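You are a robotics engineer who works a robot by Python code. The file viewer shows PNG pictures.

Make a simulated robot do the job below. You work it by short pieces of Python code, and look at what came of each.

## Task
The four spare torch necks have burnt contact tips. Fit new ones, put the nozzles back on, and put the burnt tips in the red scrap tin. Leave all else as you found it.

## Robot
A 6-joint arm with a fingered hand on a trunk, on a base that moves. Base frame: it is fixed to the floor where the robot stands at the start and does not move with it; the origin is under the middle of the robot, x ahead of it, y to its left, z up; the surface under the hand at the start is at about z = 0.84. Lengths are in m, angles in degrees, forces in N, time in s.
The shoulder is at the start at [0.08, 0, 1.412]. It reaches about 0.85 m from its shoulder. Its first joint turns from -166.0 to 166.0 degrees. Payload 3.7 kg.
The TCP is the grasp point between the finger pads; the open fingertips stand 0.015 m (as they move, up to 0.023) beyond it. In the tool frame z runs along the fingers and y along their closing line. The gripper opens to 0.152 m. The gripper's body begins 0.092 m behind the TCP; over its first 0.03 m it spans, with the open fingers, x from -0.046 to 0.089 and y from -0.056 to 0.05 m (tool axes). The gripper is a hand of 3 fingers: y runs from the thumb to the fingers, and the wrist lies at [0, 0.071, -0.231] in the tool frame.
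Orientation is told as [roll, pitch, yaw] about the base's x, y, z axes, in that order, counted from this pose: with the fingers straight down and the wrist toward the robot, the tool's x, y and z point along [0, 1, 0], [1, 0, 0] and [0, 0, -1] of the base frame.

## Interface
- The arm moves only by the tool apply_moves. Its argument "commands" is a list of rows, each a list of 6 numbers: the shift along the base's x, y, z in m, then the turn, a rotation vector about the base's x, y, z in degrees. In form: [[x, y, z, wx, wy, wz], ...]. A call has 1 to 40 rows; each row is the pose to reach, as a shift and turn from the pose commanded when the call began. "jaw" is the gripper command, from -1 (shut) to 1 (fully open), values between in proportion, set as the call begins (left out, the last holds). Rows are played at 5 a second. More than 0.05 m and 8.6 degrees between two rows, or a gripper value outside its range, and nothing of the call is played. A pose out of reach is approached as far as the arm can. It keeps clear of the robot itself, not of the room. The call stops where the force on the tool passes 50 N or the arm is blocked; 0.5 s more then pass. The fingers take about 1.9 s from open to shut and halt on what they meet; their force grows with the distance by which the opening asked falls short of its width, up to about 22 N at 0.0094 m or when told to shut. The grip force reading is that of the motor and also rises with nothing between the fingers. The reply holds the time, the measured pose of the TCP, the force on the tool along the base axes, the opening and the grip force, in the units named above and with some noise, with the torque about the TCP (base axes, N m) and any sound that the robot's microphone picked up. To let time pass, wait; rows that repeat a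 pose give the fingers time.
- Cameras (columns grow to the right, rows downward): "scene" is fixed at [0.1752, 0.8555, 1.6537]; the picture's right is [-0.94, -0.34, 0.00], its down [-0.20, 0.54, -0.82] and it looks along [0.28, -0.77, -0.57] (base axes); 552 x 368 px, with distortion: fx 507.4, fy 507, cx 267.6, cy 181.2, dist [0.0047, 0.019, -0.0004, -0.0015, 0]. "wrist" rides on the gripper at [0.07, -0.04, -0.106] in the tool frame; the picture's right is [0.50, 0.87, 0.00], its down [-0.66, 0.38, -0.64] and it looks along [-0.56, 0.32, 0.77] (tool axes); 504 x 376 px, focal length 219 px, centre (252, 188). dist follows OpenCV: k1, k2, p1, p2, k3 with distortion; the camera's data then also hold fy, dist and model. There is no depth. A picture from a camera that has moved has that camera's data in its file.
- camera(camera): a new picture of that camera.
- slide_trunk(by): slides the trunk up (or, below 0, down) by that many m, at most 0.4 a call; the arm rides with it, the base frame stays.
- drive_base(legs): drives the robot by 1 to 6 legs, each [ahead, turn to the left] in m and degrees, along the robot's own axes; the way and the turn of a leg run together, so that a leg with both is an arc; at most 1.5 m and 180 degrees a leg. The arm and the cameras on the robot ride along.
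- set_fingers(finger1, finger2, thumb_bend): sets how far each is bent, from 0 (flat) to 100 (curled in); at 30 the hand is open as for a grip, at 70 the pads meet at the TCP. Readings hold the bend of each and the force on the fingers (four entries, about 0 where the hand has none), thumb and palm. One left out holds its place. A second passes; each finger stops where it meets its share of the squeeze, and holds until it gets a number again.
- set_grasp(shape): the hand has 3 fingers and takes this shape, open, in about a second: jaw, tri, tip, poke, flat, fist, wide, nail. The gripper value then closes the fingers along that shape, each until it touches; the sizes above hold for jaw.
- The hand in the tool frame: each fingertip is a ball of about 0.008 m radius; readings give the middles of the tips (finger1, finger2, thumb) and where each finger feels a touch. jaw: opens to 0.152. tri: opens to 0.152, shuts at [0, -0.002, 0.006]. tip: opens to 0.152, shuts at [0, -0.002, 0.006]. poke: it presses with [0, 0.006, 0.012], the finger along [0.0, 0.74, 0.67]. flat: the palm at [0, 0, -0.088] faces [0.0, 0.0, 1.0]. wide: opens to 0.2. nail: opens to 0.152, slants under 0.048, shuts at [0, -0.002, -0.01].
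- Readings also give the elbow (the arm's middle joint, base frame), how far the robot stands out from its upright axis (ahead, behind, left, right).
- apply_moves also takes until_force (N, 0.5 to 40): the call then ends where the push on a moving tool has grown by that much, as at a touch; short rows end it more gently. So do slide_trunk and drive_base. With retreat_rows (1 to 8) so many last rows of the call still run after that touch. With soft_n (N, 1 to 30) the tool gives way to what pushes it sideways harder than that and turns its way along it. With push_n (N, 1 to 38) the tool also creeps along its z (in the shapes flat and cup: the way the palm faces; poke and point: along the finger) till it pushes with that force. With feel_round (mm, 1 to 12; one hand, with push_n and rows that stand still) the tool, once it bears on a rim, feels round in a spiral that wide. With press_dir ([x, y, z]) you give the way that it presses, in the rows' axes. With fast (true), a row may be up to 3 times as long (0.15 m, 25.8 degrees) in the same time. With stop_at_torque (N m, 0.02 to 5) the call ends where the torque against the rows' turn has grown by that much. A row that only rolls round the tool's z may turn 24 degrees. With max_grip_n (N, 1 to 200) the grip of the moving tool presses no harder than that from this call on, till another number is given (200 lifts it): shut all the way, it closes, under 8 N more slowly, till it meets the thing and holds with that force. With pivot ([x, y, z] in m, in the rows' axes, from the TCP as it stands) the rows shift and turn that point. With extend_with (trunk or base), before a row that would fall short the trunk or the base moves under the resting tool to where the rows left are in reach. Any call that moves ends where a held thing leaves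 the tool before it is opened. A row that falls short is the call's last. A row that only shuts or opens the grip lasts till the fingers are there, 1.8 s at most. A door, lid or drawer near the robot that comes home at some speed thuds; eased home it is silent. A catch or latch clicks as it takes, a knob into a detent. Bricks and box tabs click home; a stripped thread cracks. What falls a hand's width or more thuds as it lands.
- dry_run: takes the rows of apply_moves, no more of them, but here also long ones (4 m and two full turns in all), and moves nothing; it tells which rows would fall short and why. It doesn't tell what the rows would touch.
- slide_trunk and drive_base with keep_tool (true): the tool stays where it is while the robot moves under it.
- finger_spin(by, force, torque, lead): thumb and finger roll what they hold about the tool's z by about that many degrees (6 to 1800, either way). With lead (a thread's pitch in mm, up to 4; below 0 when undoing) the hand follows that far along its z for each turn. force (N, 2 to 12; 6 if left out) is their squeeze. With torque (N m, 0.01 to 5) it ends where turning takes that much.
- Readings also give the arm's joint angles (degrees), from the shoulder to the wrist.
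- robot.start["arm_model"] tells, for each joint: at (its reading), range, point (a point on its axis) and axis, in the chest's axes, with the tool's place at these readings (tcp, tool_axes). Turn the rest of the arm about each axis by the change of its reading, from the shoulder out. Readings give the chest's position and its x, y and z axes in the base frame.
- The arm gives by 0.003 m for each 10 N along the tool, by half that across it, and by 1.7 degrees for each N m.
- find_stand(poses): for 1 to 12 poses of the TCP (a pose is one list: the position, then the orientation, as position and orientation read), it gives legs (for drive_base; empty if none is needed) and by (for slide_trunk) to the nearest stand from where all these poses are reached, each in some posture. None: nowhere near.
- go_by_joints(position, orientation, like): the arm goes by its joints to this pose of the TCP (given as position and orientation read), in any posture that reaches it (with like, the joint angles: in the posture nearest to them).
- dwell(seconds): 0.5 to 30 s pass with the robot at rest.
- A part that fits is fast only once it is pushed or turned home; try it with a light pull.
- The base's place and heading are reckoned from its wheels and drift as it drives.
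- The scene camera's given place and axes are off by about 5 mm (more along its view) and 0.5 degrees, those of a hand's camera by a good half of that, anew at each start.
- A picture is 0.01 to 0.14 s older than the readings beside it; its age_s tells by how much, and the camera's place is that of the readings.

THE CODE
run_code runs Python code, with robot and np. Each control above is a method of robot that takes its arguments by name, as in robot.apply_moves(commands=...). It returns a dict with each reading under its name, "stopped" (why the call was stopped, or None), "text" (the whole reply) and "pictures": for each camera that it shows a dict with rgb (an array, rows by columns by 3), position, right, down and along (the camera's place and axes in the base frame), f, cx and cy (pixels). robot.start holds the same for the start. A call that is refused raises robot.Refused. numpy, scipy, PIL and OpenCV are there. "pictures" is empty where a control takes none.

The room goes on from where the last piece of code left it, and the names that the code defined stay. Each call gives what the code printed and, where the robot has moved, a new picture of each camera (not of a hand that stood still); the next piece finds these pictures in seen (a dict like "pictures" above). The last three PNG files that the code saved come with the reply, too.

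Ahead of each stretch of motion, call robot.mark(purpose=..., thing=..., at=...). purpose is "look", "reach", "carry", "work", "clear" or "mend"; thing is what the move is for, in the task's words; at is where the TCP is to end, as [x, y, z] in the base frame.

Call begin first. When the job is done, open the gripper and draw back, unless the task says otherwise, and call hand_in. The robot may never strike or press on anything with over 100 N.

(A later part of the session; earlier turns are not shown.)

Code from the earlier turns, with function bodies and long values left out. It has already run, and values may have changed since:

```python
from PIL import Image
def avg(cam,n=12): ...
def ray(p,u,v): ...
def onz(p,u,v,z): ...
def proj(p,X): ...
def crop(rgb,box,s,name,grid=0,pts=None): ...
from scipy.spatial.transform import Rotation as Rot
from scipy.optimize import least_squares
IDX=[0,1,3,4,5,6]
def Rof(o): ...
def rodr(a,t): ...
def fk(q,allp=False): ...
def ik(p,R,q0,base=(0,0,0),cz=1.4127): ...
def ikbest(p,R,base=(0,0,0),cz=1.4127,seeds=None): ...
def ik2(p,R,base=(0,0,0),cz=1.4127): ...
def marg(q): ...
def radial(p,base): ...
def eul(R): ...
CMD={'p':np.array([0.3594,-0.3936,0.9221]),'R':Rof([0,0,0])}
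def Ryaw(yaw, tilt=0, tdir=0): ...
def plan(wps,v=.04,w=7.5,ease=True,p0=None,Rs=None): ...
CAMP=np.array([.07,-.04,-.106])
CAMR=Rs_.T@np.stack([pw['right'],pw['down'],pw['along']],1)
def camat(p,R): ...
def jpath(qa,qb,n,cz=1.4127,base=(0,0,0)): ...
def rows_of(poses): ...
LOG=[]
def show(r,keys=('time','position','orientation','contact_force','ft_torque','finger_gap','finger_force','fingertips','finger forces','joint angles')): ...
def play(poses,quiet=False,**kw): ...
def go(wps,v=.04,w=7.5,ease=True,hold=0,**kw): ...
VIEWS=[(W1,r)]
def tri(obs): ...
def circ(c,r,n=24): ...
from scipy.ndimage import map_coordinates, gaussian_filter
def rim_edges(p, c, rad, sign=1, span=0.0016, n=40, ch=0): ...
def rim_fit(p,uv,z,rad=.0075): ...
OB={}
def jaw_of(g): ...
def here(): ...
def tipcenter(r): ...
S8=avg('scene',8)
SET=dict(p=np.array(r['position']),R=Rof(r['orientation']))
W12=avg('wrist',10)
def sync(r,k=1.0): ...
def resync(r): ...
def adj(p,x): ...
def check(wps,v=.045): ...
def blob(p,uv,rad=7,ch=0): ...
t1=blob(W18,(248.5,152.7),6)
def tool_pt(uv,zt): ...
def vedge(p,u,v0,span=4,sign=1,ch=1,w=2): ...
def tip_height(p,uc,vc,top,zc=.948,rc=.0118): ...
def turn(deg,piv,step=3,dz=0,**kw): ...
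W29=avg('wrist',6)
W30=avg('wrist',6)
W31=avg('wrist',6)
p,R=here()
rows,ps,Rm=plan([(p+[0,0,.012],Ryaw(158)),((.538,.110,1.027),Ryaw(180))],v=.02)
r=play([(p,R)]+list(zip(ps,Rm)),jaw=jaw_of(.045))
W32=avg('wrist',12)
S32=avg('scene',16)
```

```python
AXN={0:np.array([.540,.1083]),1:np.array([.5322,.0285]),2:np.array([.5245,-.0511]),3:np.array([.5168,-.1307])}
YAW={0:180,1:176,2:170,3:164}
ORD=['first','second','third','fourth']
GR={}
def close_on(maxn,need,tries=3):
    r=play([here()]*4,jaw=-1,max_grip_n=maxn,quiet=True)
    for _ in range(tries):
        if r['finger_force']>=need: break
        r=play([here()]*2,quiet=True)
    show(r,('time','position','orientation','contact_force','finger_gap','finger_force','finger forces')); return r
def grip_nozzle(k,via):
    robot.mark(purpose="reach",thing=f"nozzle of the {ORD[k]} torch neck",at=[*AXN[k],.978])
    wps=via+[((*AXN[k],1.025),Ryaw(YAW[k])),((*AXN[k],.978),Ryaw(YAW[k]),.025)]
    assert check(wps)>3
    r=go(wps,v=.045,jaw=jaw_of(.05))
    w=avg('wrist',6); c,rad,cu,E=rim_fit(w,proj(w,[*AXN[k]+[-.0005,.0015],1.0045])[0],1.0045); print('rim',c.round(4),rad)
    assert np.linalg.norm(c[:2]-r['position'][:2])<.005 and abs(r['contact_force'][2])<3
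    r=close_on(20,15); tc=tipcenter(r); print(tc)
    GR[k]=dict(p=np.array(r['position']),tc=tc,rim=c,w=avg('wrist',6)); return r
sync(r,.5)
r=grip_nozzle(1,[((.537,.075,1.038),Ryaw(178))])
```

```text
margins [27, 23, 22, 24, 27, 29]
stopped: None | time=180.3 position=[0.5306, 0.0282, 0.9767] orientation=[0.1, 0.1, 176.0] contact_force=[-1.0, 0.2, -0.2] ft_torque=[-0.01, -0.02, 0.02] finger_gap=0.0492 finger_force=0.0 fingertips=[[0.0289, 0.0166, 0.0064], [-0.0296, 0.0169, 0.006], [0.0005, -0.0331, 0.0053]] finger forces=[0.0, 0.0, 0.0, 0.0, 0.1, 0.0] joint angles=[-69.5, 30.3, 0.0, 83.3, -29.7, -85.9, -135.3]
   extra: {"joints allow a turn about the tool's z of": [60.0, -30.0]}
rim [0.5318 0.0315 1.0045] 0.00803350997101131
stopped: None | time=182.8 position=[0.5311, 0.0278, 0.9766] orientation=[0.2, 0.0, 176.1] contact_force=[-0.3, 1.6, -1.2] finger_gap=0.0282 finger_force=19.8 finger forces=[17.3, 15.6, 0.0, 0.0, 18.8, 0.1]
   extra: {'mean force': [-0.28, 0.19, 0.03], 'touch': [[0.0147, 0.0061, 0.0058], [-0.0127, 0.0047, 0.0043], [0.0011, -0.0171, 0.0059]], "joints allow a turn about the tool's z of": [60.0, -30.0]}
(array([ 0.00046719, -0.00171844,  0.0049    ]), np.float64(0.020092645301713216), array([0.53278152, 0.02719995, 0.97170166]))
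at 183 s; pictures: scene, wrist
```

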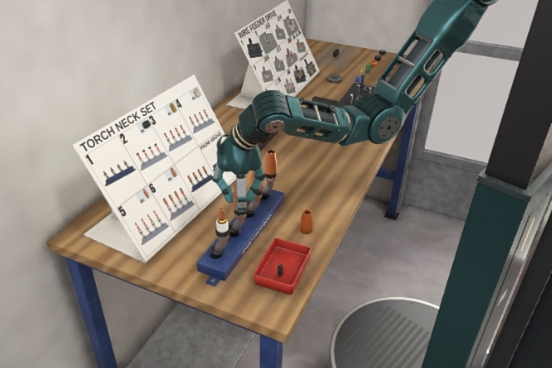

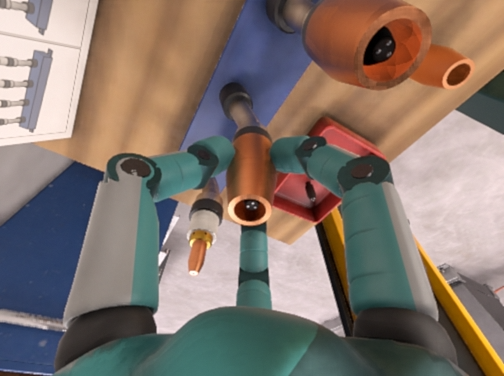

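```python
w=GR[1]['w']; print(rim_fit(w,(250,209),1.0045)[:3], w['position']-Rof(r['orientation'])@CAMP)
PK={0:dict(xy=np.array([.405,-.075]),yaw=170,p=SET['p'])}
def pull_and_park(k,xy,yaw):
    robot.mark(purpose="work",thing=f"nozzle of the {ORD[k]} torch neck",at=[*AXN[k],1.045])
    p,R=here()
    r=play([(p+[0,0,z],R) for z in (.002,.005,.009,.015,.025,.04,.055,.068)],until_force=None) if False else play([(p+[0,0,z],R) for z in (.002,.005,.009,.015,.025,.04,.055,.068)])
    assert r['stopped'] is None and r['finger_force']>15
    GR[k]['off']=avg('wrist',6)
    robot.mark(purpose="carry",thing=f"nozzle of the {ORD[k]} torch neck",at=[*xy,.865])
    p=CMD['p']; zs=GR[k]['p'][2]-.978+.8654
    wps=[((p[0]*.45+xy[0]*.55,p[1]*.6+xy[1]*.4,1.02),Ryaw(YAW[k]*.6+yaw*.4)),((xy[0]+.004,xy[1]*.93+p[1]*.07,.94),Ryaw(yaw)),((*xy,zs+.009),Ryaw(yaw),.03)]
    assert check(wps)>2
    r=go(wps,v=.045)
    p,R=here()
    r=play([(p-[0,0,.003*i],R) for i in range(1,7)],until_force=2.5)
    assert r['stopped'] is not None and abs(r['position'][2]-zs)<.004
    PK[k]=dict(xy=np.array(xy),yaw=yaw,p=np.array(r['position']),tc=tipcenter(r)); print(PK[k])
    return r
r=pull_and_park(1,(.41,-.155),166)
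crop(GR[1]['off']['rgb'],(190,60,320,240),5,'a.png',10)
```

```text
(array([0.5326535 , 0.03186755, 1.0045    ]), np.float64(0.008225581210057897), array([249.47707681, 210.27392698])) [0.5323285  0.03008893 0.9781563 ]
stopped: None | time=185.6 position=[0.532, 0.0293, 1.0453] orientation=[0.1, 0.1, 176.0] contact_force=[-0.5, 0.4, -1.0] ft_torque=[-0.01, -0.03, -0.03] finger_gap=0.0283 finger_force=20.1 fingertips=[[0.0167, 0.0098, 0.0059], [-0.0164, 0.0092, 0.0053], [-0.0002, -0.0218, 0.0047]] finger forces=[18.7, 15.2, 0.0, 0.0, 19.9, 0.0] joint angles=[-69.4, 34.8, 0.0, 90.8, -29.8, -96.3, -141.4]
   extra: {'touch': [[0.0138, 0.0055, 0.0059], [-0.012, 0.0049, 0.0051], [0.0006, -0.0175, 0.0051]], "joints allow a turn about the tool's z of": [40.0, -30.0], 'heard': 'pop'}
margins [17, 14, 12, 12, 14, 19, 24, 29, 32, 34]
stopped: None | time=188.1 position=[0.4113, -0.1548, 0.8735] orientation=[0.5, -0.3, 166.0] contact_force=[0.1, 0.1, -0.9] ft_torque=[0.01, -0.02, -0.01] finger_gap=0.0285 finger_force=20.1 fingertips=[[0.0173, 0.0102, 0.0042], [-0.0164, 0.0092, 0.0053], [-0.0002, -0.0218, 0.0047]] finger forces=[19.0, 14.5, 0.1, 0.0, 20.5, 0.0] joint angles=[-61.8, -7.1, 0.0, 112.4, -31.2, -80.3, -129.5]
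   extra: {'touch': [[0.0132, 0.0058, 0.0067], [-0.0122, 0.0049, 0.0052], [0.0009, -0.0185, 0.0048]], "joints allow a turn about the tool's z of": [50.0, -30.0]}
stopped: stopped in row 5: the force on the tool changed by as much as was asked; the commanded pose now lies on the row's line, as far along as the tool got | time=189.6 position=[0.41, -0.1564, 0.8647] orientation=[0.6, -0.2, 166.0] contact_force=[0.0, -0.3, -0.9] ft_torque=[-0.03, 0.0, 0.04] finger_gap=0.0285 finger_force=20.4 fingertips=[[0.0173, 0.0102, 0.0042], [-0.0164, 0.0092, 0.0053], [-0.0002, -0.0218, 0.0047]] finger forces=[19.3, 13.7, 0.0, 0.0, 21.0, 0.1] joint angles=[-61.9, -7.3, 0.0, 110.7, -31.5, -78.7, -128.4]
   extra: {'touch': [[0.0131, 0.0061, 0.0048], [-0.012, 0.0048, 0.005], [0.0016, -0.0175, 0.0056]], "joints allow a turn about the tool's z of": [60.0, -30.0], 'stopped in row 5': "the force on the tool changed by as much as was asked; the commanded pose now lies on the row's line, as far along as the tool got"}
{'xy': array([ 0.41 , -0.155]), 'yaw': 166, 'p': array([ 0.41  , -0.1564,  0.8647]), 'tc': (array([ 0.00078391, -0.00155292,  0.00473333]), np.float64(0.02027097071093679), array([ 0.41128915, -0.15758037,  0.85996974]))}
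at 190 s; pictures: scene, wrist, a.png
```

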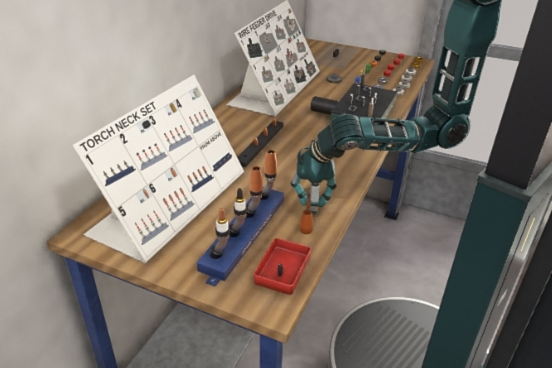

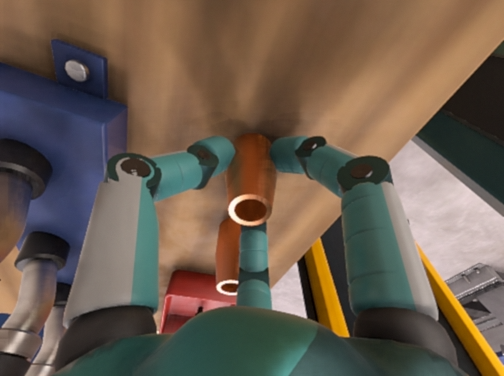

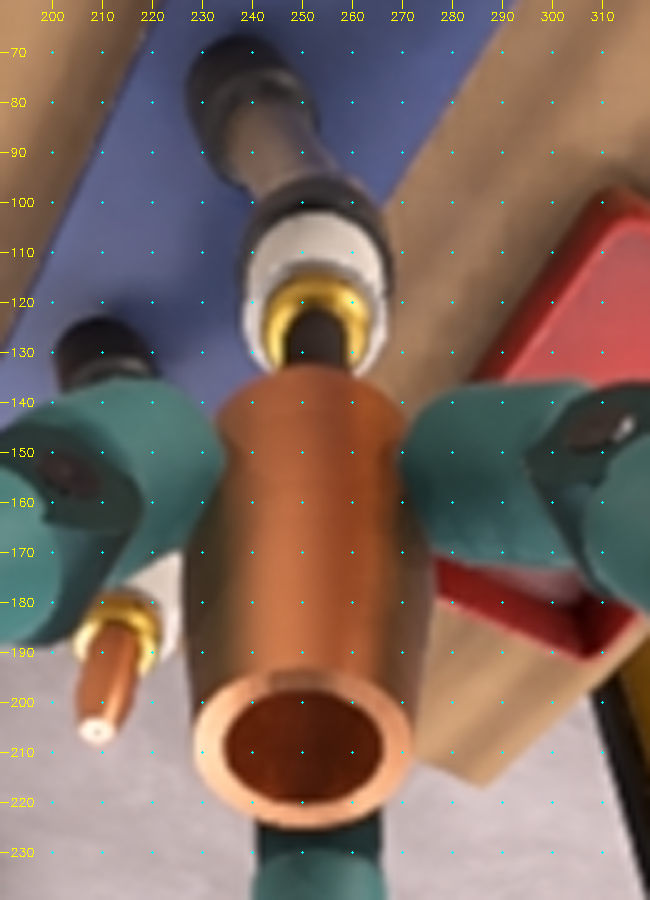

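```python
ch=np.mean([l['chest position'] for l in LOG[4:]],0); ca=np.mean([l['chest axes'] for l in LOG[4:]],0); print(ch,np.std([l['chest position'] for l in LOG[4:]],0))
def fkw(r):
    p,R=fk(np.array(r['joint angles'])[IDX]); return ca.T@p+ch,ca.T@R
def camtcp(w):
    R=np.stack([w['right'],w['down'],w['along']],1)@CAMR.T; return np.array(w['position'])-R@CAMP,R
D=[]
for l in LOG[3:]:
    if l['pictures'] and 'wrist' in l['pictures']:
        a=fkw(l)[0]; c=camtcp(l['pictures']['wrist'])[0]; D.append(np.r_[np.array(l['position'])-a,c-a,c-l['position']]*1e3)
D=np.array(D); print(D.mean(0).round(2)); print(D.std(0).round(2))
for w,l in VIEWS[3:]: print(((camtcp(w)[0]-fkw(l)[0])*1e3).round(1),((np.array(l['position'])-fkw(l)[0])*1e3).round(1))
```

```text
[ 0.06990588 -0.26143235  1.41140588] [0.00053903 0.00058698 0.00047088]
code46:11: RuntimeWarning: Mean of empty slice.
  D=np.array(D); print(D.mean(0).round(2)); print(D.std(0).round(2))
numpy/_core/_methods.py:144: RuntimeWarning: invalid value encountered in scalar divide
  ret = ret.dtype.type(ret / rcount)
nan
numpy/_core/_methods.py:222: RuntimeWarning: Degrees of freedom <= 0 for slice
  ret = _var(a, axis=axis, dtype=dtype, out=out, ddof=ddof,
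numpy/_core/_methods.py:180: RuntimeWarning: invalid value encountered in divide
  arrmean = um.true_divide(arrmean, div, out=arrmean,
numpy/_core/_methods.py:214: RuntimeWarning: invalid value encountered in scalar divide
  ret = ret.dtype.type(ret / rcount)
nan
[0.9 1.3 0.8] [-0.2 -0.4 -1.5]
[0.7 2.1 0.1] [-0.3  0.8  1.2]
[-0.2  1.8 -0.2] [ 0.4 -0.1 -0.4]
[-0.1 -0.1  0.8] [-0.3 -0.6  0. ]
[0.5 0.3 0.4] [ 0.1 -0.4  0.8]
[1.5 1.4 1.1] [ 0.8 -0.8  0. ]
[0.7 1.3 1.6] [-0.4  0.3  0.8]
[-0.2  0.6  1. ] [ 0.6  0.3 -0.9]
[0.1 1.1 1.9] [-0.2  0.6  1. ]
[0.  1.2 2. ] [-0.1  0.7  0.1]
[-1.1  2.6 -0. ] [ 0.3 -0.3 -0. ]
at 190 s; pictures: none, as the robot has not moved
```

```python
def pose(r):
    a,Ra=fkw(r); Rr=Rof(r['orientation'])
    return .65*a+.35*np.array(r['position']), Rot.from_matrix(np.array([Ra,Rr])).mean().as_matrix()
def logat(t): return min(LOG,key=lambda l:abs(l['time']-t))
CX=np.zeros(6)
def camof(r,w=None,x=None):
    x=CX if x is None else x; p,R=pose(r); M=R@Rot.from_rotvec(x[3:]).as_matrix()@CAMR
    d=dict(position=p+R@(CAMP+x[:3]),right=M[:,0],down=M[:,1],along=M[:,2],f=219.3,cx=252,cy=188)
    if w is not None: d['rgb']=w['rgb']
    return d
# unknown points: n1 rim, n2 rim, tip top, bore, T1 top, T2 top, strip hole
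obs=[(33.0,'n1',OB['W4',0]),(34.2,'n1',OB['W5',0]),(36.4,'n1',(255.47,209.63)),(182.8,'n2',(249.48,210.27)),
 (79.7,'b1',(253.54,138.95)),(96.2,'b1',(252,144.3)),(178.6,'t1',(252.7,152.8)),(101.0,'t1',(251.5,185.3)),(165,'t1',(255,187.7)),(169.2,'t1',(252.8,185.5)),(172.1,'t1',(252.7,185.8)),(185.6,'t1',(208.8,205.7)),
 (87.0,'T1',t1),(88.4,'T1',(250.7,180.2)),(89.4,'T1',(250.2,182.6)),(87.0,'T2',(263.7,44)),(88.4,'T2',(272,38.5)),(89.4,'T2',(270,53)),(92.3,'H1',(251.4,134.7))]
fing=[(36.4,'n1'),(182.8,'n2'),(101.0,'n1'),(165,'n1'),(169.2,'n1'),(172.1,'n1'),(175.9,'n1'),(90.2,'T1'),(78.2,'n1')]
def tcw(r): p,R=pose(r); return p+R@tipcenter(r)[0]
def pts_(y): 
    n1,n2,T1,T2=y[0:2],y[2:4],y[4:6],y[6:8]; Hn,Hb,L=y[8:11]
    return dict(n1=np.r_[n1,Hn],n2=np.r_[n2,Hn],b1=np.r_[n1,Hb],t1=np.r_[n1,Hb+L],T1=np.r_[T1,.857+L],T2=np.r_[T2,.857+L],H1=np.r_[T1,.857])
def res(z):
    x,y=z[:6],z[6:]; P=pts_(y); o=[]
    for t,k,uv in obs: o+=list((proj(camof(logat(t),x=x),P[k])[0]-uv)/.7)
    for t,k in fing: o+=list((tcw(logat(t))[:2]-P[k][:2])/.0007)
    return np.r_[o,x[:3]/.003,x[3:]/.006,(y[9]-.9785)/.0012]
s=least_squares(res,np.r_[np.zeros(6),.54,.1083,.532,.028,.659,-.317,.653,-.383,1.008,.9785,.026],loss='soft_l1',x_scale=1e-3)
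CX=s.x[:6]; print(CX.round(4)); print({k:v.round(4).tolist() for k,v in pts_(s.x[6:]).items()})
rr=res(s.x); print((rr[:2*len(obs)]*.7).round(1).reshape(-1,2).tolist()); print((rr[2*len(obs):2*len(obs)+2*len(fing)]*.7).round(1).reshape(-1,2).tolist())
```

```text
[ 0.0004 -0.0012 -0.0013  0.0013 -0.0063  0.0005]
{'n1': [0.5409, 0.1078, 1.008], 'n2': [0.5339, 0.0278, 1.008], 'b1': [0.5409, 0.1078, 0.9788], 't1': [0.5409, 0.1078, 1.0039], 'T1': [0.6606, -0.3167, 0.8821], 'T2': [0.6549, -0.3832, 0.8821], 'H1': [0.6606, -0.3167, 0.857]}
[[-0.2, -0.2], [-0.7, 0.1], [-1.3, -0.6], [0.2, 0.5], [-0.6, 1.1], [0.0, -0.1], [0.1, 1.2], [0.6, -1.0], [0.4, -0.7], [0.4, 1.2], [0.1, -1.6], [-0.2, 0.6], [0.2, 0.0], [0.0, 0.4], [0.1, -0.1], [-0.5, -0.0], [0.4, -0.5], [-0.1, 0.7], [0.1, -0.7]]
[[-1.3, 0.2], [-1.0, 0.5], [-0.4, -0.2], [0.2, 0.1], [0.7, -0.5], [-0.3, 0.6], [0.1, -0.8], [-1.7, -0.2], [0.6, 0.4]]
at 190 s; pictures: none, as the robot has not moved
```

```python
AXN={0:np.array([.5408,.1079]),1:np.array([.5336,.028]),2:np.array([.5262,-.0518]),3:np.array([.5187,-.1315])}
HN,HH,HT=1.008,.9788,1.004
def sync(r,k=.6): CMD['p']=CMD['p']+k*(pose(r)[0]-CMD['p'])
def release_nozzle(k,r):
    CMD['p']=pose(r)[0]
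    robot.mark(purpose="clear",thing=f"nozzle of the {ORD[k]} torch neck",at=[*PK[k]['xy'],.915])
    p,R=here()
    r=play([(p,R)]+[(p+[0,0,z],R) for z in (.008,.025,.048)],jaw=jaw_of(.048))
    w=camof(r,avg('wrist',6)); zt=PK[k]['p'][2]+HN-GR[k]['p'][2] if k in GR else .895
    c,rad,cu,E=rim_fit(w,proj(w,[*PK[k]['xy'],zt])[0],zt); print('parked',c.round(4),rad); PK[k]['c']=c
    return r
def grip_burnt(k,r):
    robot.mark(purpose="reach",thing=f"burnt tip of the {ORD[k]} torch neck",at=[*AXN[k],.996])
    p=CMD['p']; a=AXN[k]; y0=eul(CMD['R'])[2]%360
    wps=[((p[0]+.02,p[1]*.7+a[1]*.3,1.0),Ryaw(y0*.7+YAW[k]*.3)),((a[0]-.035,p[1]*.12+a[1]*.88,1.04),Ryaw(YAW[k])),((*a,1.028),Ryaw(YAW[k]),.03),((*a,.996),Ryaw(YAW[k]),.02)]
    assert check(wps)>2
    r=go(wps,v=.045,jaw=jaw_of(.028))
    assert abs(r['contact_force'][2])<3
    w=camof(r,avg('wrist',6))
    r=close_on(10,7); print('axis by fingers',tcw(r).round(4),tipcenter(r)[:2])
    return r,w
r=release_nozzle(1,r)
r,w=grip_burnt(1,r); BT={1:tcw(r)}
W33=avg('wrist',6)
robot.mark(purpose="work",thing="burnt tip of the second torch neck",at=[*AXN[1],1.025])
p,R=here()
r=play([(p+[0,0,z],R) for z in (.002,.004,.006,.009,.014,.021,.03)],until_force=3)
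W34=avg('wrist',8)
Image.fromarray(np.hstack([crop(x['rgb'],(215,105,290,200),7,None,5) for x in (w,W33,W34)])).save('a.png')
```

```text
stopped: None | time=191.7 position=[0.4107, -0.1541, 0.9135] orientation=[0.4, -0.1, 166.0] contact_force=[0.5, 0.6, 0.4] ft_torque=[-0.01, -0.01, 0.01] finger_gap=0.0487 finger_force=0.0 fingertips=[[0.0285, 0.0166, 0.006], [-0.0268, 0.0161, 0.0062], [-0.0002, -0.0325, 0.0061]] finger forces=[0.0, 0.1, 0.1, 0.0, 0.0, 0.0] joint angles=[-62.1, -5.8, 0.0, 120.1, -30.9, -88.0, -133.9]
   extra: {"joints allow a turn about the tool's z of": [40.0, -30.0]}
parked [ 0.4123 -0.1568  0.8961] 0.007712526187494372
margins [24, 18, 12, 10, 10, 12, 15, 20, 23, 25, 26]
stopped: None | time=194.4 position=[0.5327, 0.028, 0.9942] orientation=[-0.4, 0.0, 175.9] contact_force=[-0.7, 0.2, -1.0] ft_torque=[-0.01, -0.02, -0.02] finger_gap=0.0285 finger_force=0.0 fingertips=[[0.0198, 0.0108, 0.0054], [-0.0194, 0.011, 0.0054], [-0.0007, -0.0221, 0.0062]] finger forces=[0.0, 0.1, 0.1, 0.1, 0.0, 0.0] joint angles=[-69.2, 31.1, 0.0, 85.7, -29.2, -88.4, -136.9]
   extra: {"joints allow a turn about the tool's z of": [60.0, -30.0]}
stopped: None | time=196.3 position=[0.5327, 0.0279, 0.9943] orientation=[-0.4, 0.1, 175.9] contact_force=[0.8, -0.1, -0.1] finger_gap=0.0087 finger_force=10.1 finger forces=[8.7, 7.8, 0.1, 0.0, 9.3, 0.0]
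   extra: {'mean force': [0.43, -0.09, 0.13], 'touch': [[0.0057, 0.0035, 0.0048], [-0.0052, 0.0023, 0.0047], [0.001, -0.0049, 0.0069]], "joints allow a turn about the tool's z of": [60.0, -30.0]}
axis by fingers [0.5319 0.0283 0.9884] (array([4.46476749e-05, 8.54658989e-04, 5.60000000e-03]), np.float64(0.011563211314347399))
stopped: None | time=198.5 position=[0.5338, 0.0281, 1.0243] orientation=[-0.4, 0.1, 175.9] contact_force=[0.1, -1.1, -0.3] ft_torque=[-0.02, 0.0, 0.01] finger_gap=0.0082 finger_force=9.8 fingertips=[[0.0104, 0.006, 0.0061], [-0.0105, 0.0056, 0.0052], [-0.0004, -0.0107, 0.0055]] finger forces=[8.7, 7.9, 0.1, 0.1, 8.7, 0.0] joint angles=[-69.1, 33.1, 0.0, 89.0, -29.3, -92.9, -139.5]
   extra: {'touch': [[0.0061, 0.0031, 0.006], [-0.0048, 0.0032, 0.0044], [0.0009, -0.0051, 0.0058]], "joints allow a turn about the tool's z of": [50.0, -30.0]}
at 198 s; pictures: scene, wrist, a.png
```

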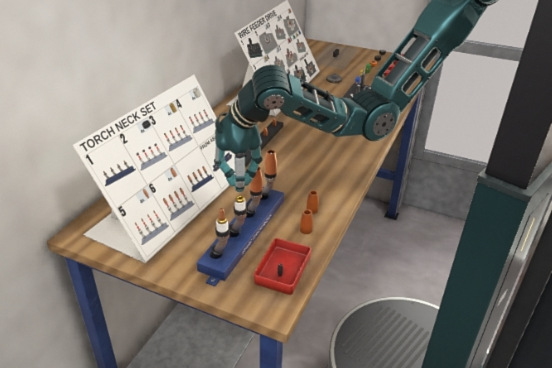

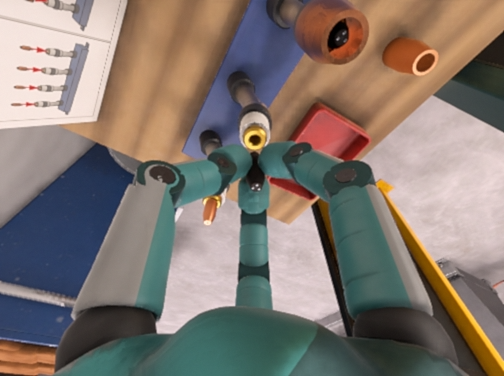

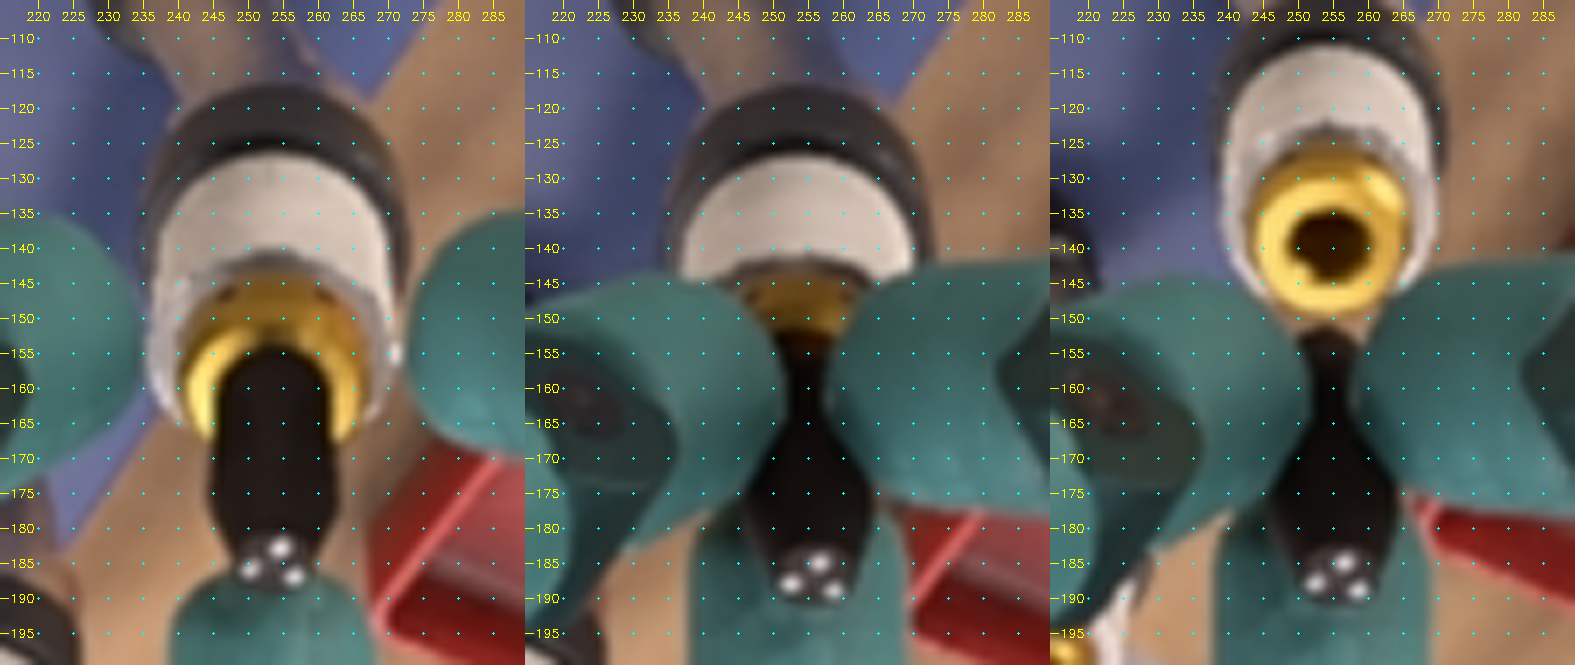

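```python
def bore_of(r,w,k):
    c=camof(r,w); X,rad,cu,E=rim_fit(c,proj(c,[*AXN[k],HH])[0],HH,.0046); return X,rad,cu
BORE={1:bore_of(r,W34,1)}; print(BORE[1])
T=np.array([[.6606,-.3167],[.6545,-.3832],[.6484,-.4497],[.6423,-.5162]]); TYAW={1:140,2:133,3:126}
def to_tin(k,xy):
    robot.mark(purpose="carry",thing=f"burnt tip of the {ORD[k]} torch neck",at=[*xy,.881])
    p=CMD['p']
    wps=[((p[0]-.05,p[1]*.7+xy[1]*.3,1.025),Ryaw(YAW[k]*.6+183*.4)),((xy[0]+.008,p[1]*.08+xy[1]*.92,.95),Ryaw(182)),((*xy,.881),Ryaw(183),.035)]
    assert check(wps)>2
    r=go(wps,v=.045); assert r['finger_force']>5
    robot.mark(purpose="clear",thing=f"burnt tip of the {ORD[k]} torch neck",at=[*xy,.93])
    p,R=here()
    r=play([(p,R),(p+[0,0,.008],R),(p+[0.002,-.003,.04],R)],jaw=jaw_of(.028))
    return r,avg('wrist',3)
def to_new(j):
    robot.mark(purpose="reach",thing="new contact tip",at=[*T[j],.8745])
    p=CMD['p']; t=T[j]; y=TYAW[j]
    wps=[((.45,p[1]-.07,1.02),Ryaw(176)),((.525,-.15,1.045),Ryaw(163)),((t[0]-.03,t[1]+.05,.985),Ryaw(y+5)),((*t,.912),Ryaw(y),.035)]
    assert check(wps)>2
    r=go(wps,v=.047,jaw=jaw_of(.028)); w=camof(r,avg('wrist',8))
    uv=blob(w,proj(w,[*t,.8821])[0],6); X=onz(w,*uv,.8821); print('new tip at',X.round(4),uv)
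    return r,w,X,uv
r,wt=to_tin(1,(.425,.058))
r,w,X,uv=to_new(1)
Image.fromarray(np.hstack([crop(wt['rgb'],(130,20,380,260),3,None),crop(w['rgb'],(205,90,305,210),6,None,10,[uv])])).save('a.png')
```

```text
(array([0.53340656, 0.02747708, 0.9788    ]), np.float64(0.004590581464633821), array([254.50606019, 139.85951047]))
margins [20, 18, 18, 22, 27, 32, 36, 38]
stopped: None | time=200.6 position=[0.4264, 0.0586, 0.8792] orientation=[-0.2, -0.3, -176.9] contact_force=[0.0, -1.1, 0.1] ft_torque=[-0.03, -0.01, 0.02] finger_gap=0.0088 finger_force=10.8 fingertips=[[0.0104, 0.006, 0.0061], [-0.0105, 0.0056, 0.0052], [-0.0004, -0.0107, 0.0055]] finger forces=[9.4, 8.6, 0.0, 0.0, 9.6, 0.1] joint angles=[-82.0, 18.9, 0.0, 80.7, -32.7, -76.5, -123.4]
   extra: {'touch': [[0.006, 0.0033, 0.0048], [-0.0051, 0.0029, 0.0048], [0.0009, -0.0049, 0.0061]], "joints allow a turn about the tool's z of": [300.0, -40.0]}
stopped: None | time=202.5 position=[0.4276, 0.0543, 0.92] orientation=[-0.3, -0.1, -177.0] contact_force=[0.0, -1.1, 0.1] ft_torque=[0.0, -0.01, 0.03] finger_gap=0.0282 finger_force=0.1 fingertips=[[0.0186, 0.0105, 0.0062], [-0.0184, 0.0111, 0.0062], [0.0006, -0.0217, 0.0056]] finger forces=[0.0, 0.0, 0.0, 0.0, 0.0, 0.1] joint angles=[-81.5, 19.1, 0.0, 89.6, -31.7, -83.8, -128.6]
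   extra: {"joints allow a turn about the tool's z of": [60.0, -40.0]}
margins [27, 21, 14, 11, 9, 9, 9, 11, 14, 18, 20, 21, 23, 25, 28, 29]
stopped: None | time=206.1 position=[0.6557, -0.3829, 0.9119] orientation=[-0.2, 0.3, 139.8] contact_force=[0.0, -0.3, 0.1] ft_torque=[-0.02, 0.02, 0.02] finger_gap=0.0282 finger_force=0.0 fingertips=[[0.0186, 0.0105, 0.0062], [-0.0184, 0.0111, 0.0062], [0.0006, -0.0217, 0.0056]] finger forces=[0.1, 0.0, 0.0, 0.0, 0.1, 0.0] joint angles=[-18.1, 28.8, 0.0, 71.5, -23.3, -67.2, -142.5]
   extra: {"joints allow a turn about the tool's z of": [70.0, -20.0]}
new tip at [ 0.653  -0.3849  0.8821] [256.51425498 147.77245831]
at 206 s; pictures: scene, wrist, a.png
```

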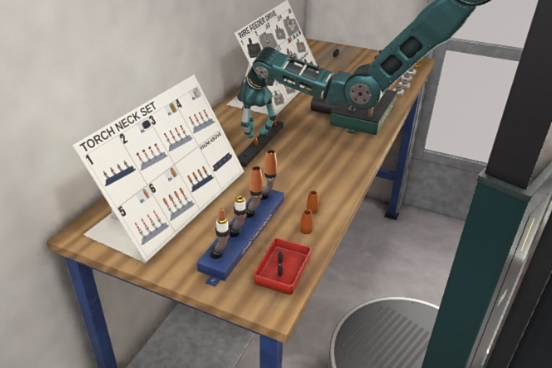

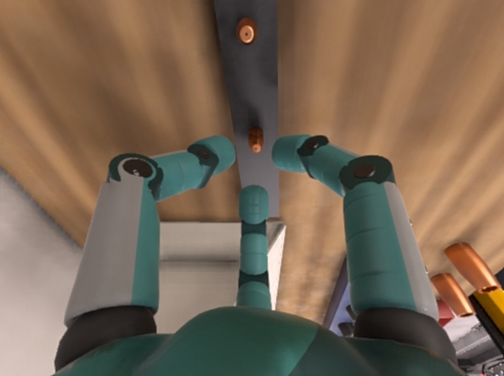

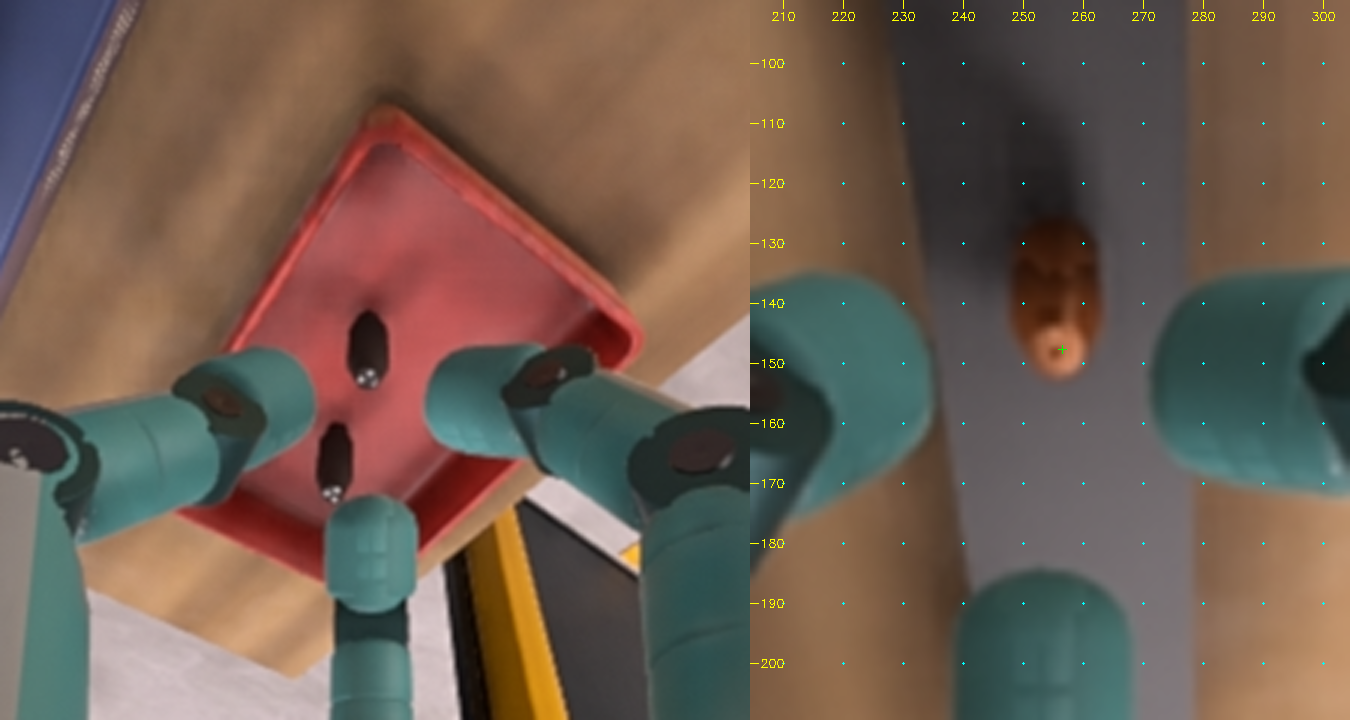

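```python
def darkspot(p,uv,rad=3):
    g=gaussian_filter(p['rgb'].astype(float).sum(2),.6); u,v=int(round(uv[0])),int(round(uv[1]))
    L=gaussian_filter(g,2.2)-g; s=L[v-rad:v+rad+1,u-rad:u+rad+1]*(gaussian_filter(g,2.2)[v-rad:v+rad+1,u-rad:u+rad+1]**2); j,i=np.unravel_index(s.argmax(),s.shape); u+=i-rad; v+=j-rad
    a=np.clip(L[v-1:v+2,u-1:u+2],0,None); return np.array([u+(a.sum(0)@[-1,0,1])/a.sum(),v+(a.sum(1)@[-1,0,1])/a.sum()])
def camtool(uv,zt):
    d=Rot.from_rotvec(CX[3:]).as_matrix()@CAMR@np.array([(uv[0]-252)/219.3,(uv[1]-188)/219.3,1]); o=CAMP+CX[:3]; return o+d*(zt-o[2])/d[2]
uv=darkspot(w,uv); X=onz(w,*uv,.8821); print(uv,X.round(4)); uv3=darkspot(w,(247.5,33)); print(uv3,onz(w,*uv3,.8821).round(4))
T[2]=onz(w,*uv3,.8821)[:2]
def pick_new(j,X,r):
    sync(r)
    r=go([((*X[:2],.8755),Ryaw(TYAW[j]))],v=.02,jaw=jaw_of(.024))
    assert abs(r['contact_force'][2])<3
    r=close_on(10,8); zp=pose(r)[0][2]; tc0=tipcenter(r)[0]; print('picked at',tcw(r).round(4),tc0.round(4),zp)
    robot.mark(purpose="carry",thing="new contact tip",at=[*AXN[j],.997])
    p,R=here()
    r=play([(p+[0,0,z],R) for z in (.003,.008,.016,.03)],quiet=True); assert r['stopped'] is None and r['finger_force']>7
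    return r,zp,tc0,avg('wrist',6)
def to_bore(k,r,zp,tc0,w):
    tc=(tipcenter(r)[0]+tc0)/2; top=darkspot(w,proj(camof(r),pose(r)[0]+pose(r)[1]@np.r_[tc[:2],zp-.8821])[0]); ct=camtool(top,zp-.8821)
    off=np.r_[(.6*tc+.4*ct)[:2],0]; print('in hand: fingers',tc.round(4),'camera',ct.round(4),top)
    zt=zp+HH-.857+.0092   # TCP height at which the stub meets the holder's top
    tgt=np.r_[AXN[k],zt+.007]-Ryaw(YAW[k])@off; p=CMD['p']; y0=eul(CMD['R'])[2]%360; a=AXN[k]
    wps=[((p[0]*.8+a[0]*.2,p[1]*.8+a[1]*.2,1.0),Ryaw(y0*.75+YAW[k]*.25)),((a[0]+.045,a[1]-.12,1.052),Ryaw(y0*.25+YAW[k]*.75)),((a[0]+.006,a[1]-.015,1.047),Ryaw(YAW[k])),(tgt,Ryaw(YAW[k]),.02)]
    assert check(wps)>2
    r=go(wps,v=.047,hold=1); w=camof(r,avg('wrist',8))
    return r,w,off,zt
r,zp,tc0,wp=pick_new(1,X,r)
AXN[1]=np.array([.5332,.0278])
r,w,off,zt=to_bore(1,r,zp,tc0,wp)
print(pose(r)[0],tipcenter(r)[0])
Image.fromarray(np.hstack([crop(wp['rgb'],(215,110,290,200),10,None,5),crop(w['rgb'],(215,110,290,200),10,None,5,proj(w,circ([*AXN[1],HH],.0046,12)))])).save('a.png')
```

```text
[255.41508896 148.37200849] [ 0.6539 -0.3845  0.8821]
[246.09359089  33.91288142] [ 0.6475 -0.4511  0.8821]
stopped: None | time=207.2 position=[0.6539, -0.383, 0.8747] orientation=[-0.2, 0.4, 139.9] contact_force=[0.2, 0.8, -0.4] ft_torque=[0.02, 0.04, -0.01] finger_gap=0.0226 finger_force=0.0 fingertips=[[0.0184, 0.0104, 0.0066], [-0.018, 0.0098, 0.0053], [-0.0004, -0.0193, 0.0064]] finger forces=[0.0, 0.0, 0.0, 0.0, 0.0, 0.1] joint angles=[-17.9, 28.5, 0.0, 63.9, -24.8, -59.9, -139.2]
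   extra: {"joints allow a turn about the tool's z of": [60.0, -20.0]}
stopped: None | time=210.1 position=[0.6542, -0.3831, 0.8749] orientation=[-0.2, 0.4, 139.9] contact_force=[1.0, 0.7, 0.1] finger_gap=0.0054 finger_force=7.1 finger forces=[6.6, 7.2, 0.0, 0.1, 7.8, 0.0]
   extra: {'mean force': [1.1, -0.3, 0.08], 'touch': [[0.0049, 0.0037, 0.0061], [-0.0056, 0.004, 0.0063], [-0.0002, -0.0052, 0.0067]], "joints allow a turn about the tool's z of": [60.0, -20.0]}
picked at [ 0.6534 -0.3829  0.8684] [-0.      0.0008  0.0062] 0.8746308966882261
Traceback (most recent call last):
  File "code50", line 28, in <module>
    r,zp,tc0,wp=pick_new(1,X,r)
                ~~~~~~~~^^^^^^^
  File "code50", line 17, in pick_new
    r=play([(p+[0,0,z],R) for z in (.003,.008,.016,.03)],quiet=True); assert r['stopped'] is None and r['finger_force']>7
                                                                             ^^^^^^^^^^^^^^^^^^^^^^^^^^^^^^^^^^^^^^^^^^^^
AssertionError
at 211 s; pictures: scene, wrist
```

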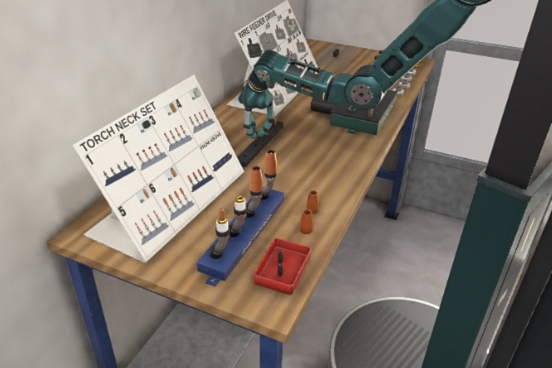

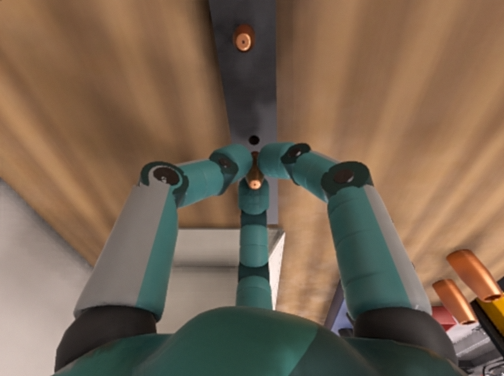

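```python
r=LOG[-1]; show(r)
zp=.8746; tc0=np.array([0,.0008,.0062]); wp=avg('wrist',6)
AXN[1]=np.array([.5332,.0278])
r,w,off,zt=to_bore(1,r,zp,tc0,wp)
print(pose(r)[0],tipcenter(r)[0])
Image.fromarray(np.hstack([crop(wp['rgb'],(215,110,290,200),10,None,5),crop(w['rgb'],(215,110,290,200),10,None,5,proj(w,circ([*AXN[1],HH],.0046,12)))])).save('a.png')
```

```text
stopped: None | time=211.3 position=[0.6537, -0.384, 0.905] orientation=[-0.3, 0.4, 139.8] contact_force=[0.4, 0.1, -0.3] ft_torque=[0.01, 0.02, -0.02] finger_gap=0.0059 finger_force=7.0 fingertips=[[0.0101, 0.0067, 0.0056], [-0.0107, 0.0056, 0.0062], [-0.0001, -0.0109, 0.0069]] finger forces=[6.7, 7.2, 0.0, 0.1, 7.4, 0.0] joint angles=[-17.8, 28.4, 0.0, 70.6, -23.4, -65.7, -142.1]
   extra: {'touch': [[0.0054, 0.0038, 0.0061], [-0.0059, 0.0043, 0.0055], [0.0003, -0.0054, 0.0065]], "joints allow a turn about the tool's z of": [70.0, -20.0]}
in hand: fingers [-0.      0.0008  0.0062] camera [-0.      0.0006 -0.0075] [254.35428062 184.24666484]
margins [28, 25, 22, 21, 20, 20, 18, 17, 16, 16, 17, 18, 20, 22, 24]
stopped: None | time=214.9 position=[0.5336, 0.0276, 1.0111] orientation=[-0.4, 0.1, 175.5] contact_force=[-0.6, -0.6, -0.2] ft_torque=[-0.01, -0.01, -0.01] finger_gap=0.0052 finger_force=7.0 fingertips=[[0.0101, 0.0067, 0.0056], [-0.0107, 0.0056, 0.0062], [0.0006, -0.0103, 0.0067]] finger forces=[6.4, 7.5, 0.0, 0.0, 7.7, 0.1] joint angles=[-69.0, 32.2, 0.0, 87.9, -29.3, -91.2, -138.3]
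   extra: {'touch': [[0.0046, 0.0042, 0.0062], [-0.0053, 0.0047, 0.0058], [-0.0008, -0.0047, 0.0066]], "joints allow a turn about the tool's z of": [50.0, -30.0]}
[0.53374893 0.02743494 1.01147712] [-3.88241294e-05  1.21140172e-03  6.16666667e-03]
at 215 s; pictures: scene, wrist, a.png
```

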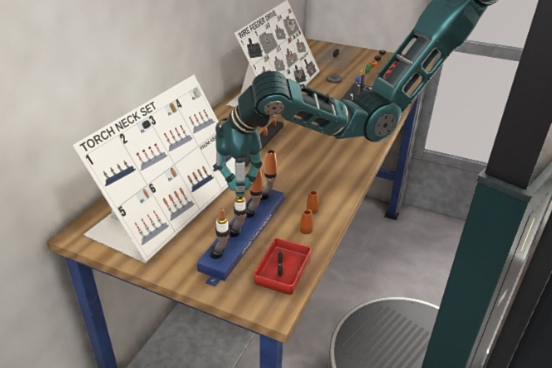

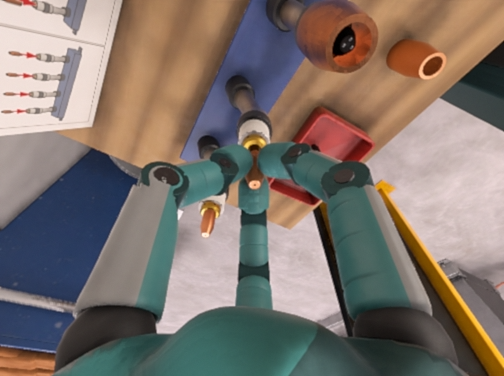

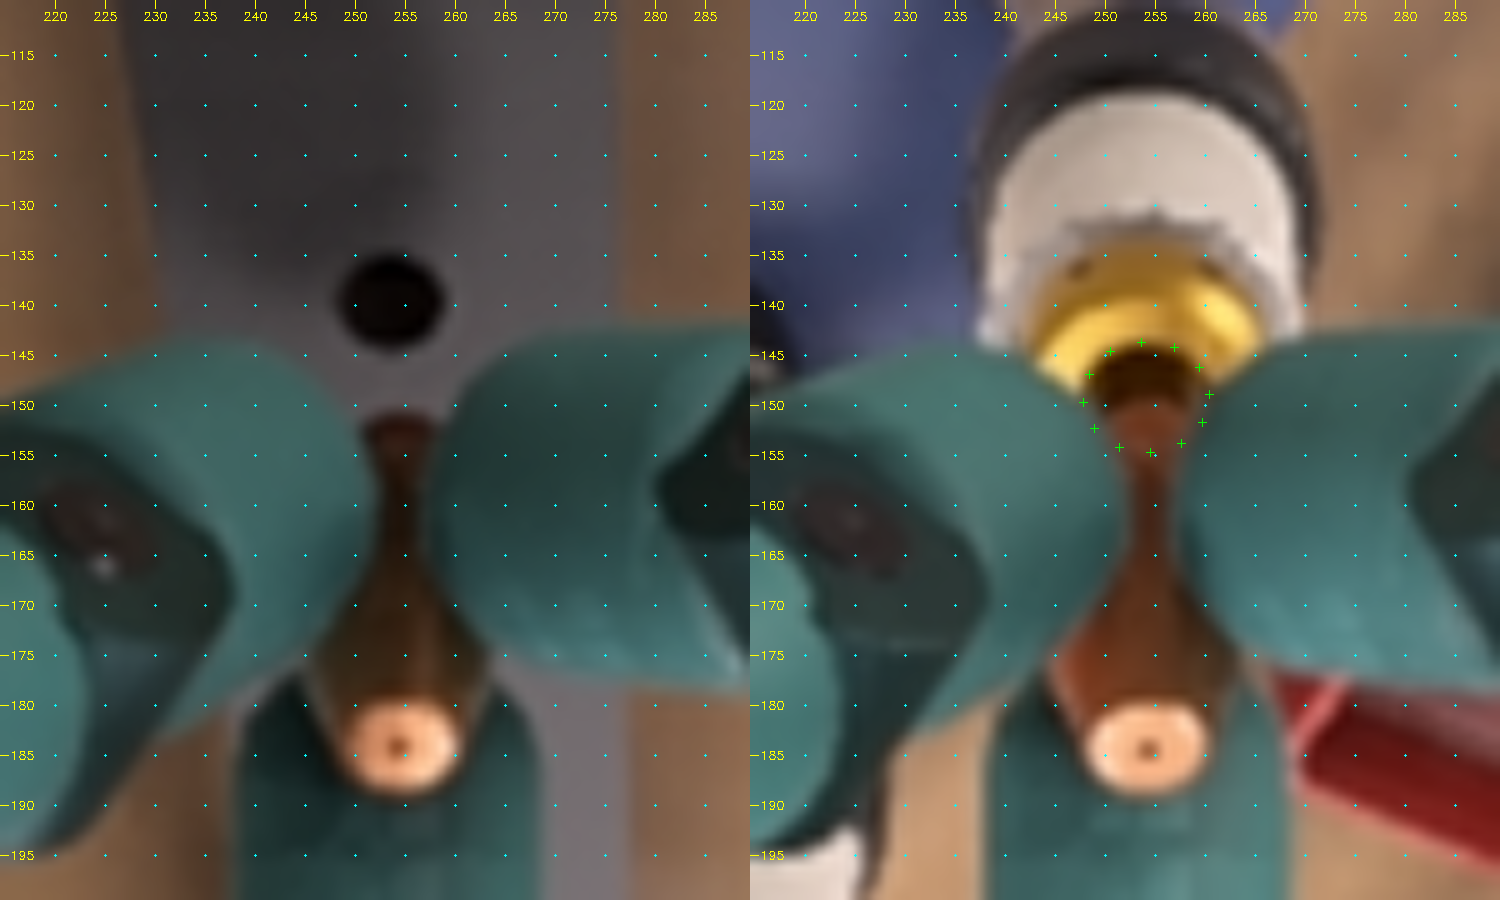

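```python
def seat_tip(k,r,zt,d=(0,0)):
    z0=pose(r)[0][2]; p,R=here(); zs=zt-.0092; d=np.r_[d,0]
    dz=[z for z in np.arange(.003,z0-zs+.0065,.0028)]
    r=play([(p+d-[0,0,z],R) for z in dz],until_force=3.5); print('seat at',round(zs,4),'reached',pose(r)[0].round(4))
    return r,abs(pose(r)[0][2]-zs)<.0025
r,ok=seat_tip(1,r,zt); print(ok)
w=avg('wrist',6); crop(w['rgb'],(215,110,290,200),8,'a.png',5)
```

```text
stopped: stopped in row 7: the force on the tool changed by as much as was asked; the commanded pose now lies on the row's line, as far along as the tool got | time=216.9 position=[0.5331, 0.0279, 0.9957] orientation=[-0.4, 0.2, 175.5] contact_force=[1.1, -1.4, 0.3] ft_torque=[-0.07, 0.0, -0.01] finger_gap=0.0057 finger_force=8.9 fingertips=[[0.0101, 0.0067, 0.0056], [-0.0107, 0.0056, 0.0062], [-0.0001, -0.0103, 0.0056]] finger forces=[8.1, 9.1, 0.0, 0.0, 10.3, 0.0] joint angles=[-69.2, 31.3, 0.0, 86.0, -29.5, -88.7, -136.8]
   extra: {'touch': [[0.0043, 0.0043, 0.0062], [-0.005, 0.0035, 0.0054], [-0.0002, -0.0045, 0.006]], "joints allow a turn about the tool's z of": [60.0, -30.0], 'stopped in row 7': "the force on the tool changed by as much as was asked; the commanded pose now lies on the row's line, as far along as the tool got"}
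seat at 0.9964 reached [0.5335 0.0284 0.9963]
True
at 217 s; pictures: scene, wrist, a.png
```

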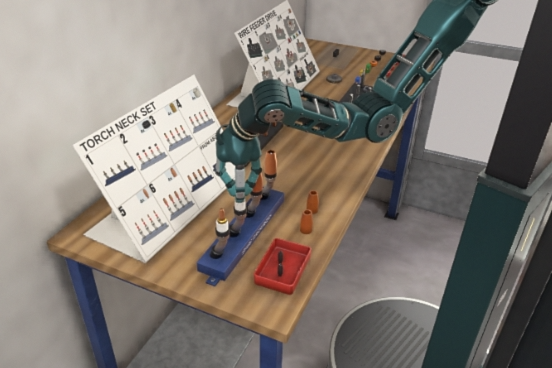

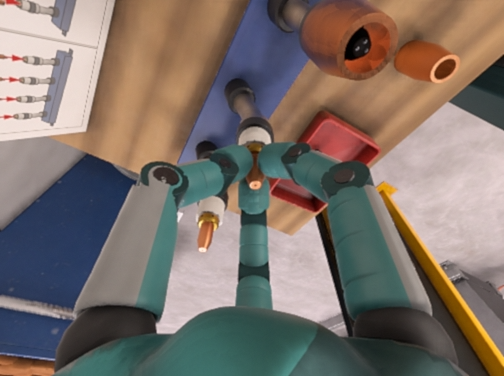

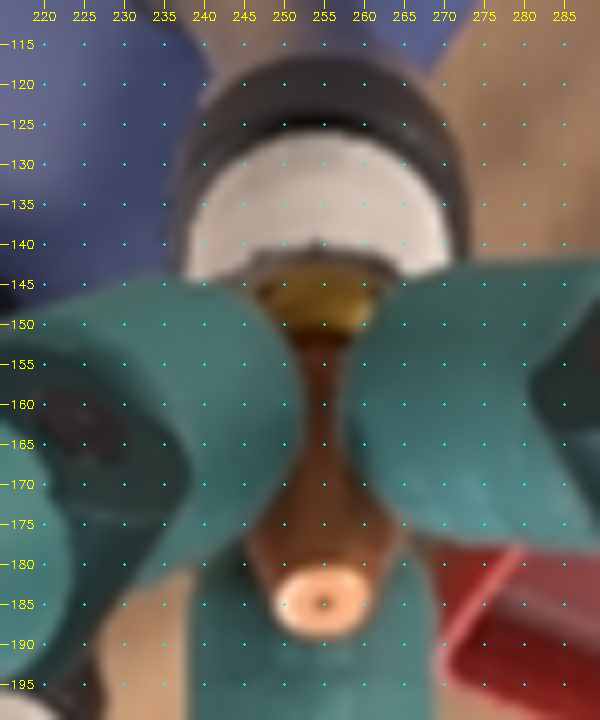

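```python
GR[0]=dict(p=np.array([.5401,.1103,.978])); PK[0]['c']=np.array([.4036,-.0766,.8954])
def release_tip(k,r,g=.05):
    robot.mark(purpose="clear",thing="new contact tip",at=[*AXN[k],1.03])
    p,R=here()
    r=play([(p,R),(p+[0,0,.006],R),(p+[0,0,.02],R),(p+[0,0,.034],R)],jaw=jaw_of(g),quiet=True)
    w=camof(r,avg('wrist',8)); top=darkspot(w,proj(w,[*AXN[k],HT])[0]); e=proj(w,np.r_[AXN[k],.9515]-.0118*np.r_[(AXN[k]-w['position'][:2])/np.linalg.norm(AXN[k]-w['position'][:2]),0])[0]
    print('tip height check',tip_height(w,e[0],e[1],top,zc=.9515)); return r,w
def regrip_nozzle(k,via,r):
    c=PK[k]['c'][:2]; y=PK[k]['yaw']; zg=PK[k]['p'][2]+.0005
    robot.mark(purpose="reach",thing=f"nozzle of the {ORD[k]} torch neck",at=[*c,zg])
    wps=via+[((*c,zg+.055),Ryaw(y)),((*c,zg),Ryaw(y),.025)]
    assert check(wps)>2
    r=go(wps,v=.045,jaw=jaw_of(.05)); assert abs(r['contact_force'][2])<3
    w=camof(r,avg('wrist',6)); X,rad,cu,E=rim_fit(w,proj(w,PK[k]['c'])[0],PK[k]['c'][2]); print('rim',X.round(4),round(rad,4),'tcp',pose(r)[0].round(4))
    assert np.linalg.norm(X[:2]-pose(r)[0][:2])<.004
    r=close_on(20,15); zg=pose(r)[0][2]; print(tipcenter(r)[0].round(4),zg)
    return r,zg
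r,wc=release_tip(1,r)
print('neck 1 for comparison',tip_height(camof(logat(178.6),W32),252.5,108,(252.7,152.8),zc=.9515))
sync(r)
r,zg=regrip_nozzle(0,[((.485,.005,1.03),Ryaw(174)),((.425,-.055,.975),Ryaw(171))],r)
wn=avg('wrist',6)
Image.fromarray(np.hstack([crop(wc['rgb'],(215,90,290,180),8,None,5),crop(wn['rgb'],(165,70,345,250),4,None)])).save('a.png')
```

```text
tip height check (array([0.533 , 0.0283]), array([0.5329, 0.0282, 1.004 ]), np.float64(108.82))
neck 1 for comparison (array([0.5411, 0.1076]), array([0.5411, 0.1076, 1.0029]), np.float64(108.05))
margins [18, 14, 12, 14, 18, 24, 28, 32, 33]
stopped: None | time=221.5 position=[0.4033, -0.0759, 0.8646] orientation=[0.1, -0.3, 170.3] contact_force=[0.0, -0.2, 0.3] ft_torque=[0.01, -0.01, 0.02] finger_gap=0.0487 finger_force=0.0 fingertips=[[0.0292, 0.0176, 0.0057], [-0.0297, 0.0173, 0.0063], [0.0001, -0.0335, 0.0065]] finger forces=[0.0, 0.0, 0.0, 0.1, 0.0, 0.0] joint angles=[-73.6, 0.4, 0.0, 102.9, -33.9, -82.2, -121.9]
   extra: {"joints allow a turn about the tool's z of": [50.0, -40.0]}
rim [ 0.4043 -0.0764  0.8954] 0.0078 tcp [ 0.4041 -0.0754  0.8652]
stopped: None | time=223.5 position=[0.4033, -0.076, 0.8646] orientation=[0.1, -0.3, 170.3] contact_force=[0.3, 0.2, 0.4] finger_gap=0.0251 finger_force=19.4 finger forces=[17.6, 17.4, 0.0, 0.1, 18.4, 0.1]
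   extra: {'mean force': [-0.09, -0.05, 0.09], 'touch': [[0.0144, 0.0078, 0.0046], [-0.0135, 0.0072, 0.006], [0.0, -0.0142, 0.0059]], "joints allow a turn about the tool's z of": [50.0, -40.0]}
[0.0005 0.0006 0.0057] 0.8651444884655917
at 224 s; pictures: scene, wrist, a.png
```

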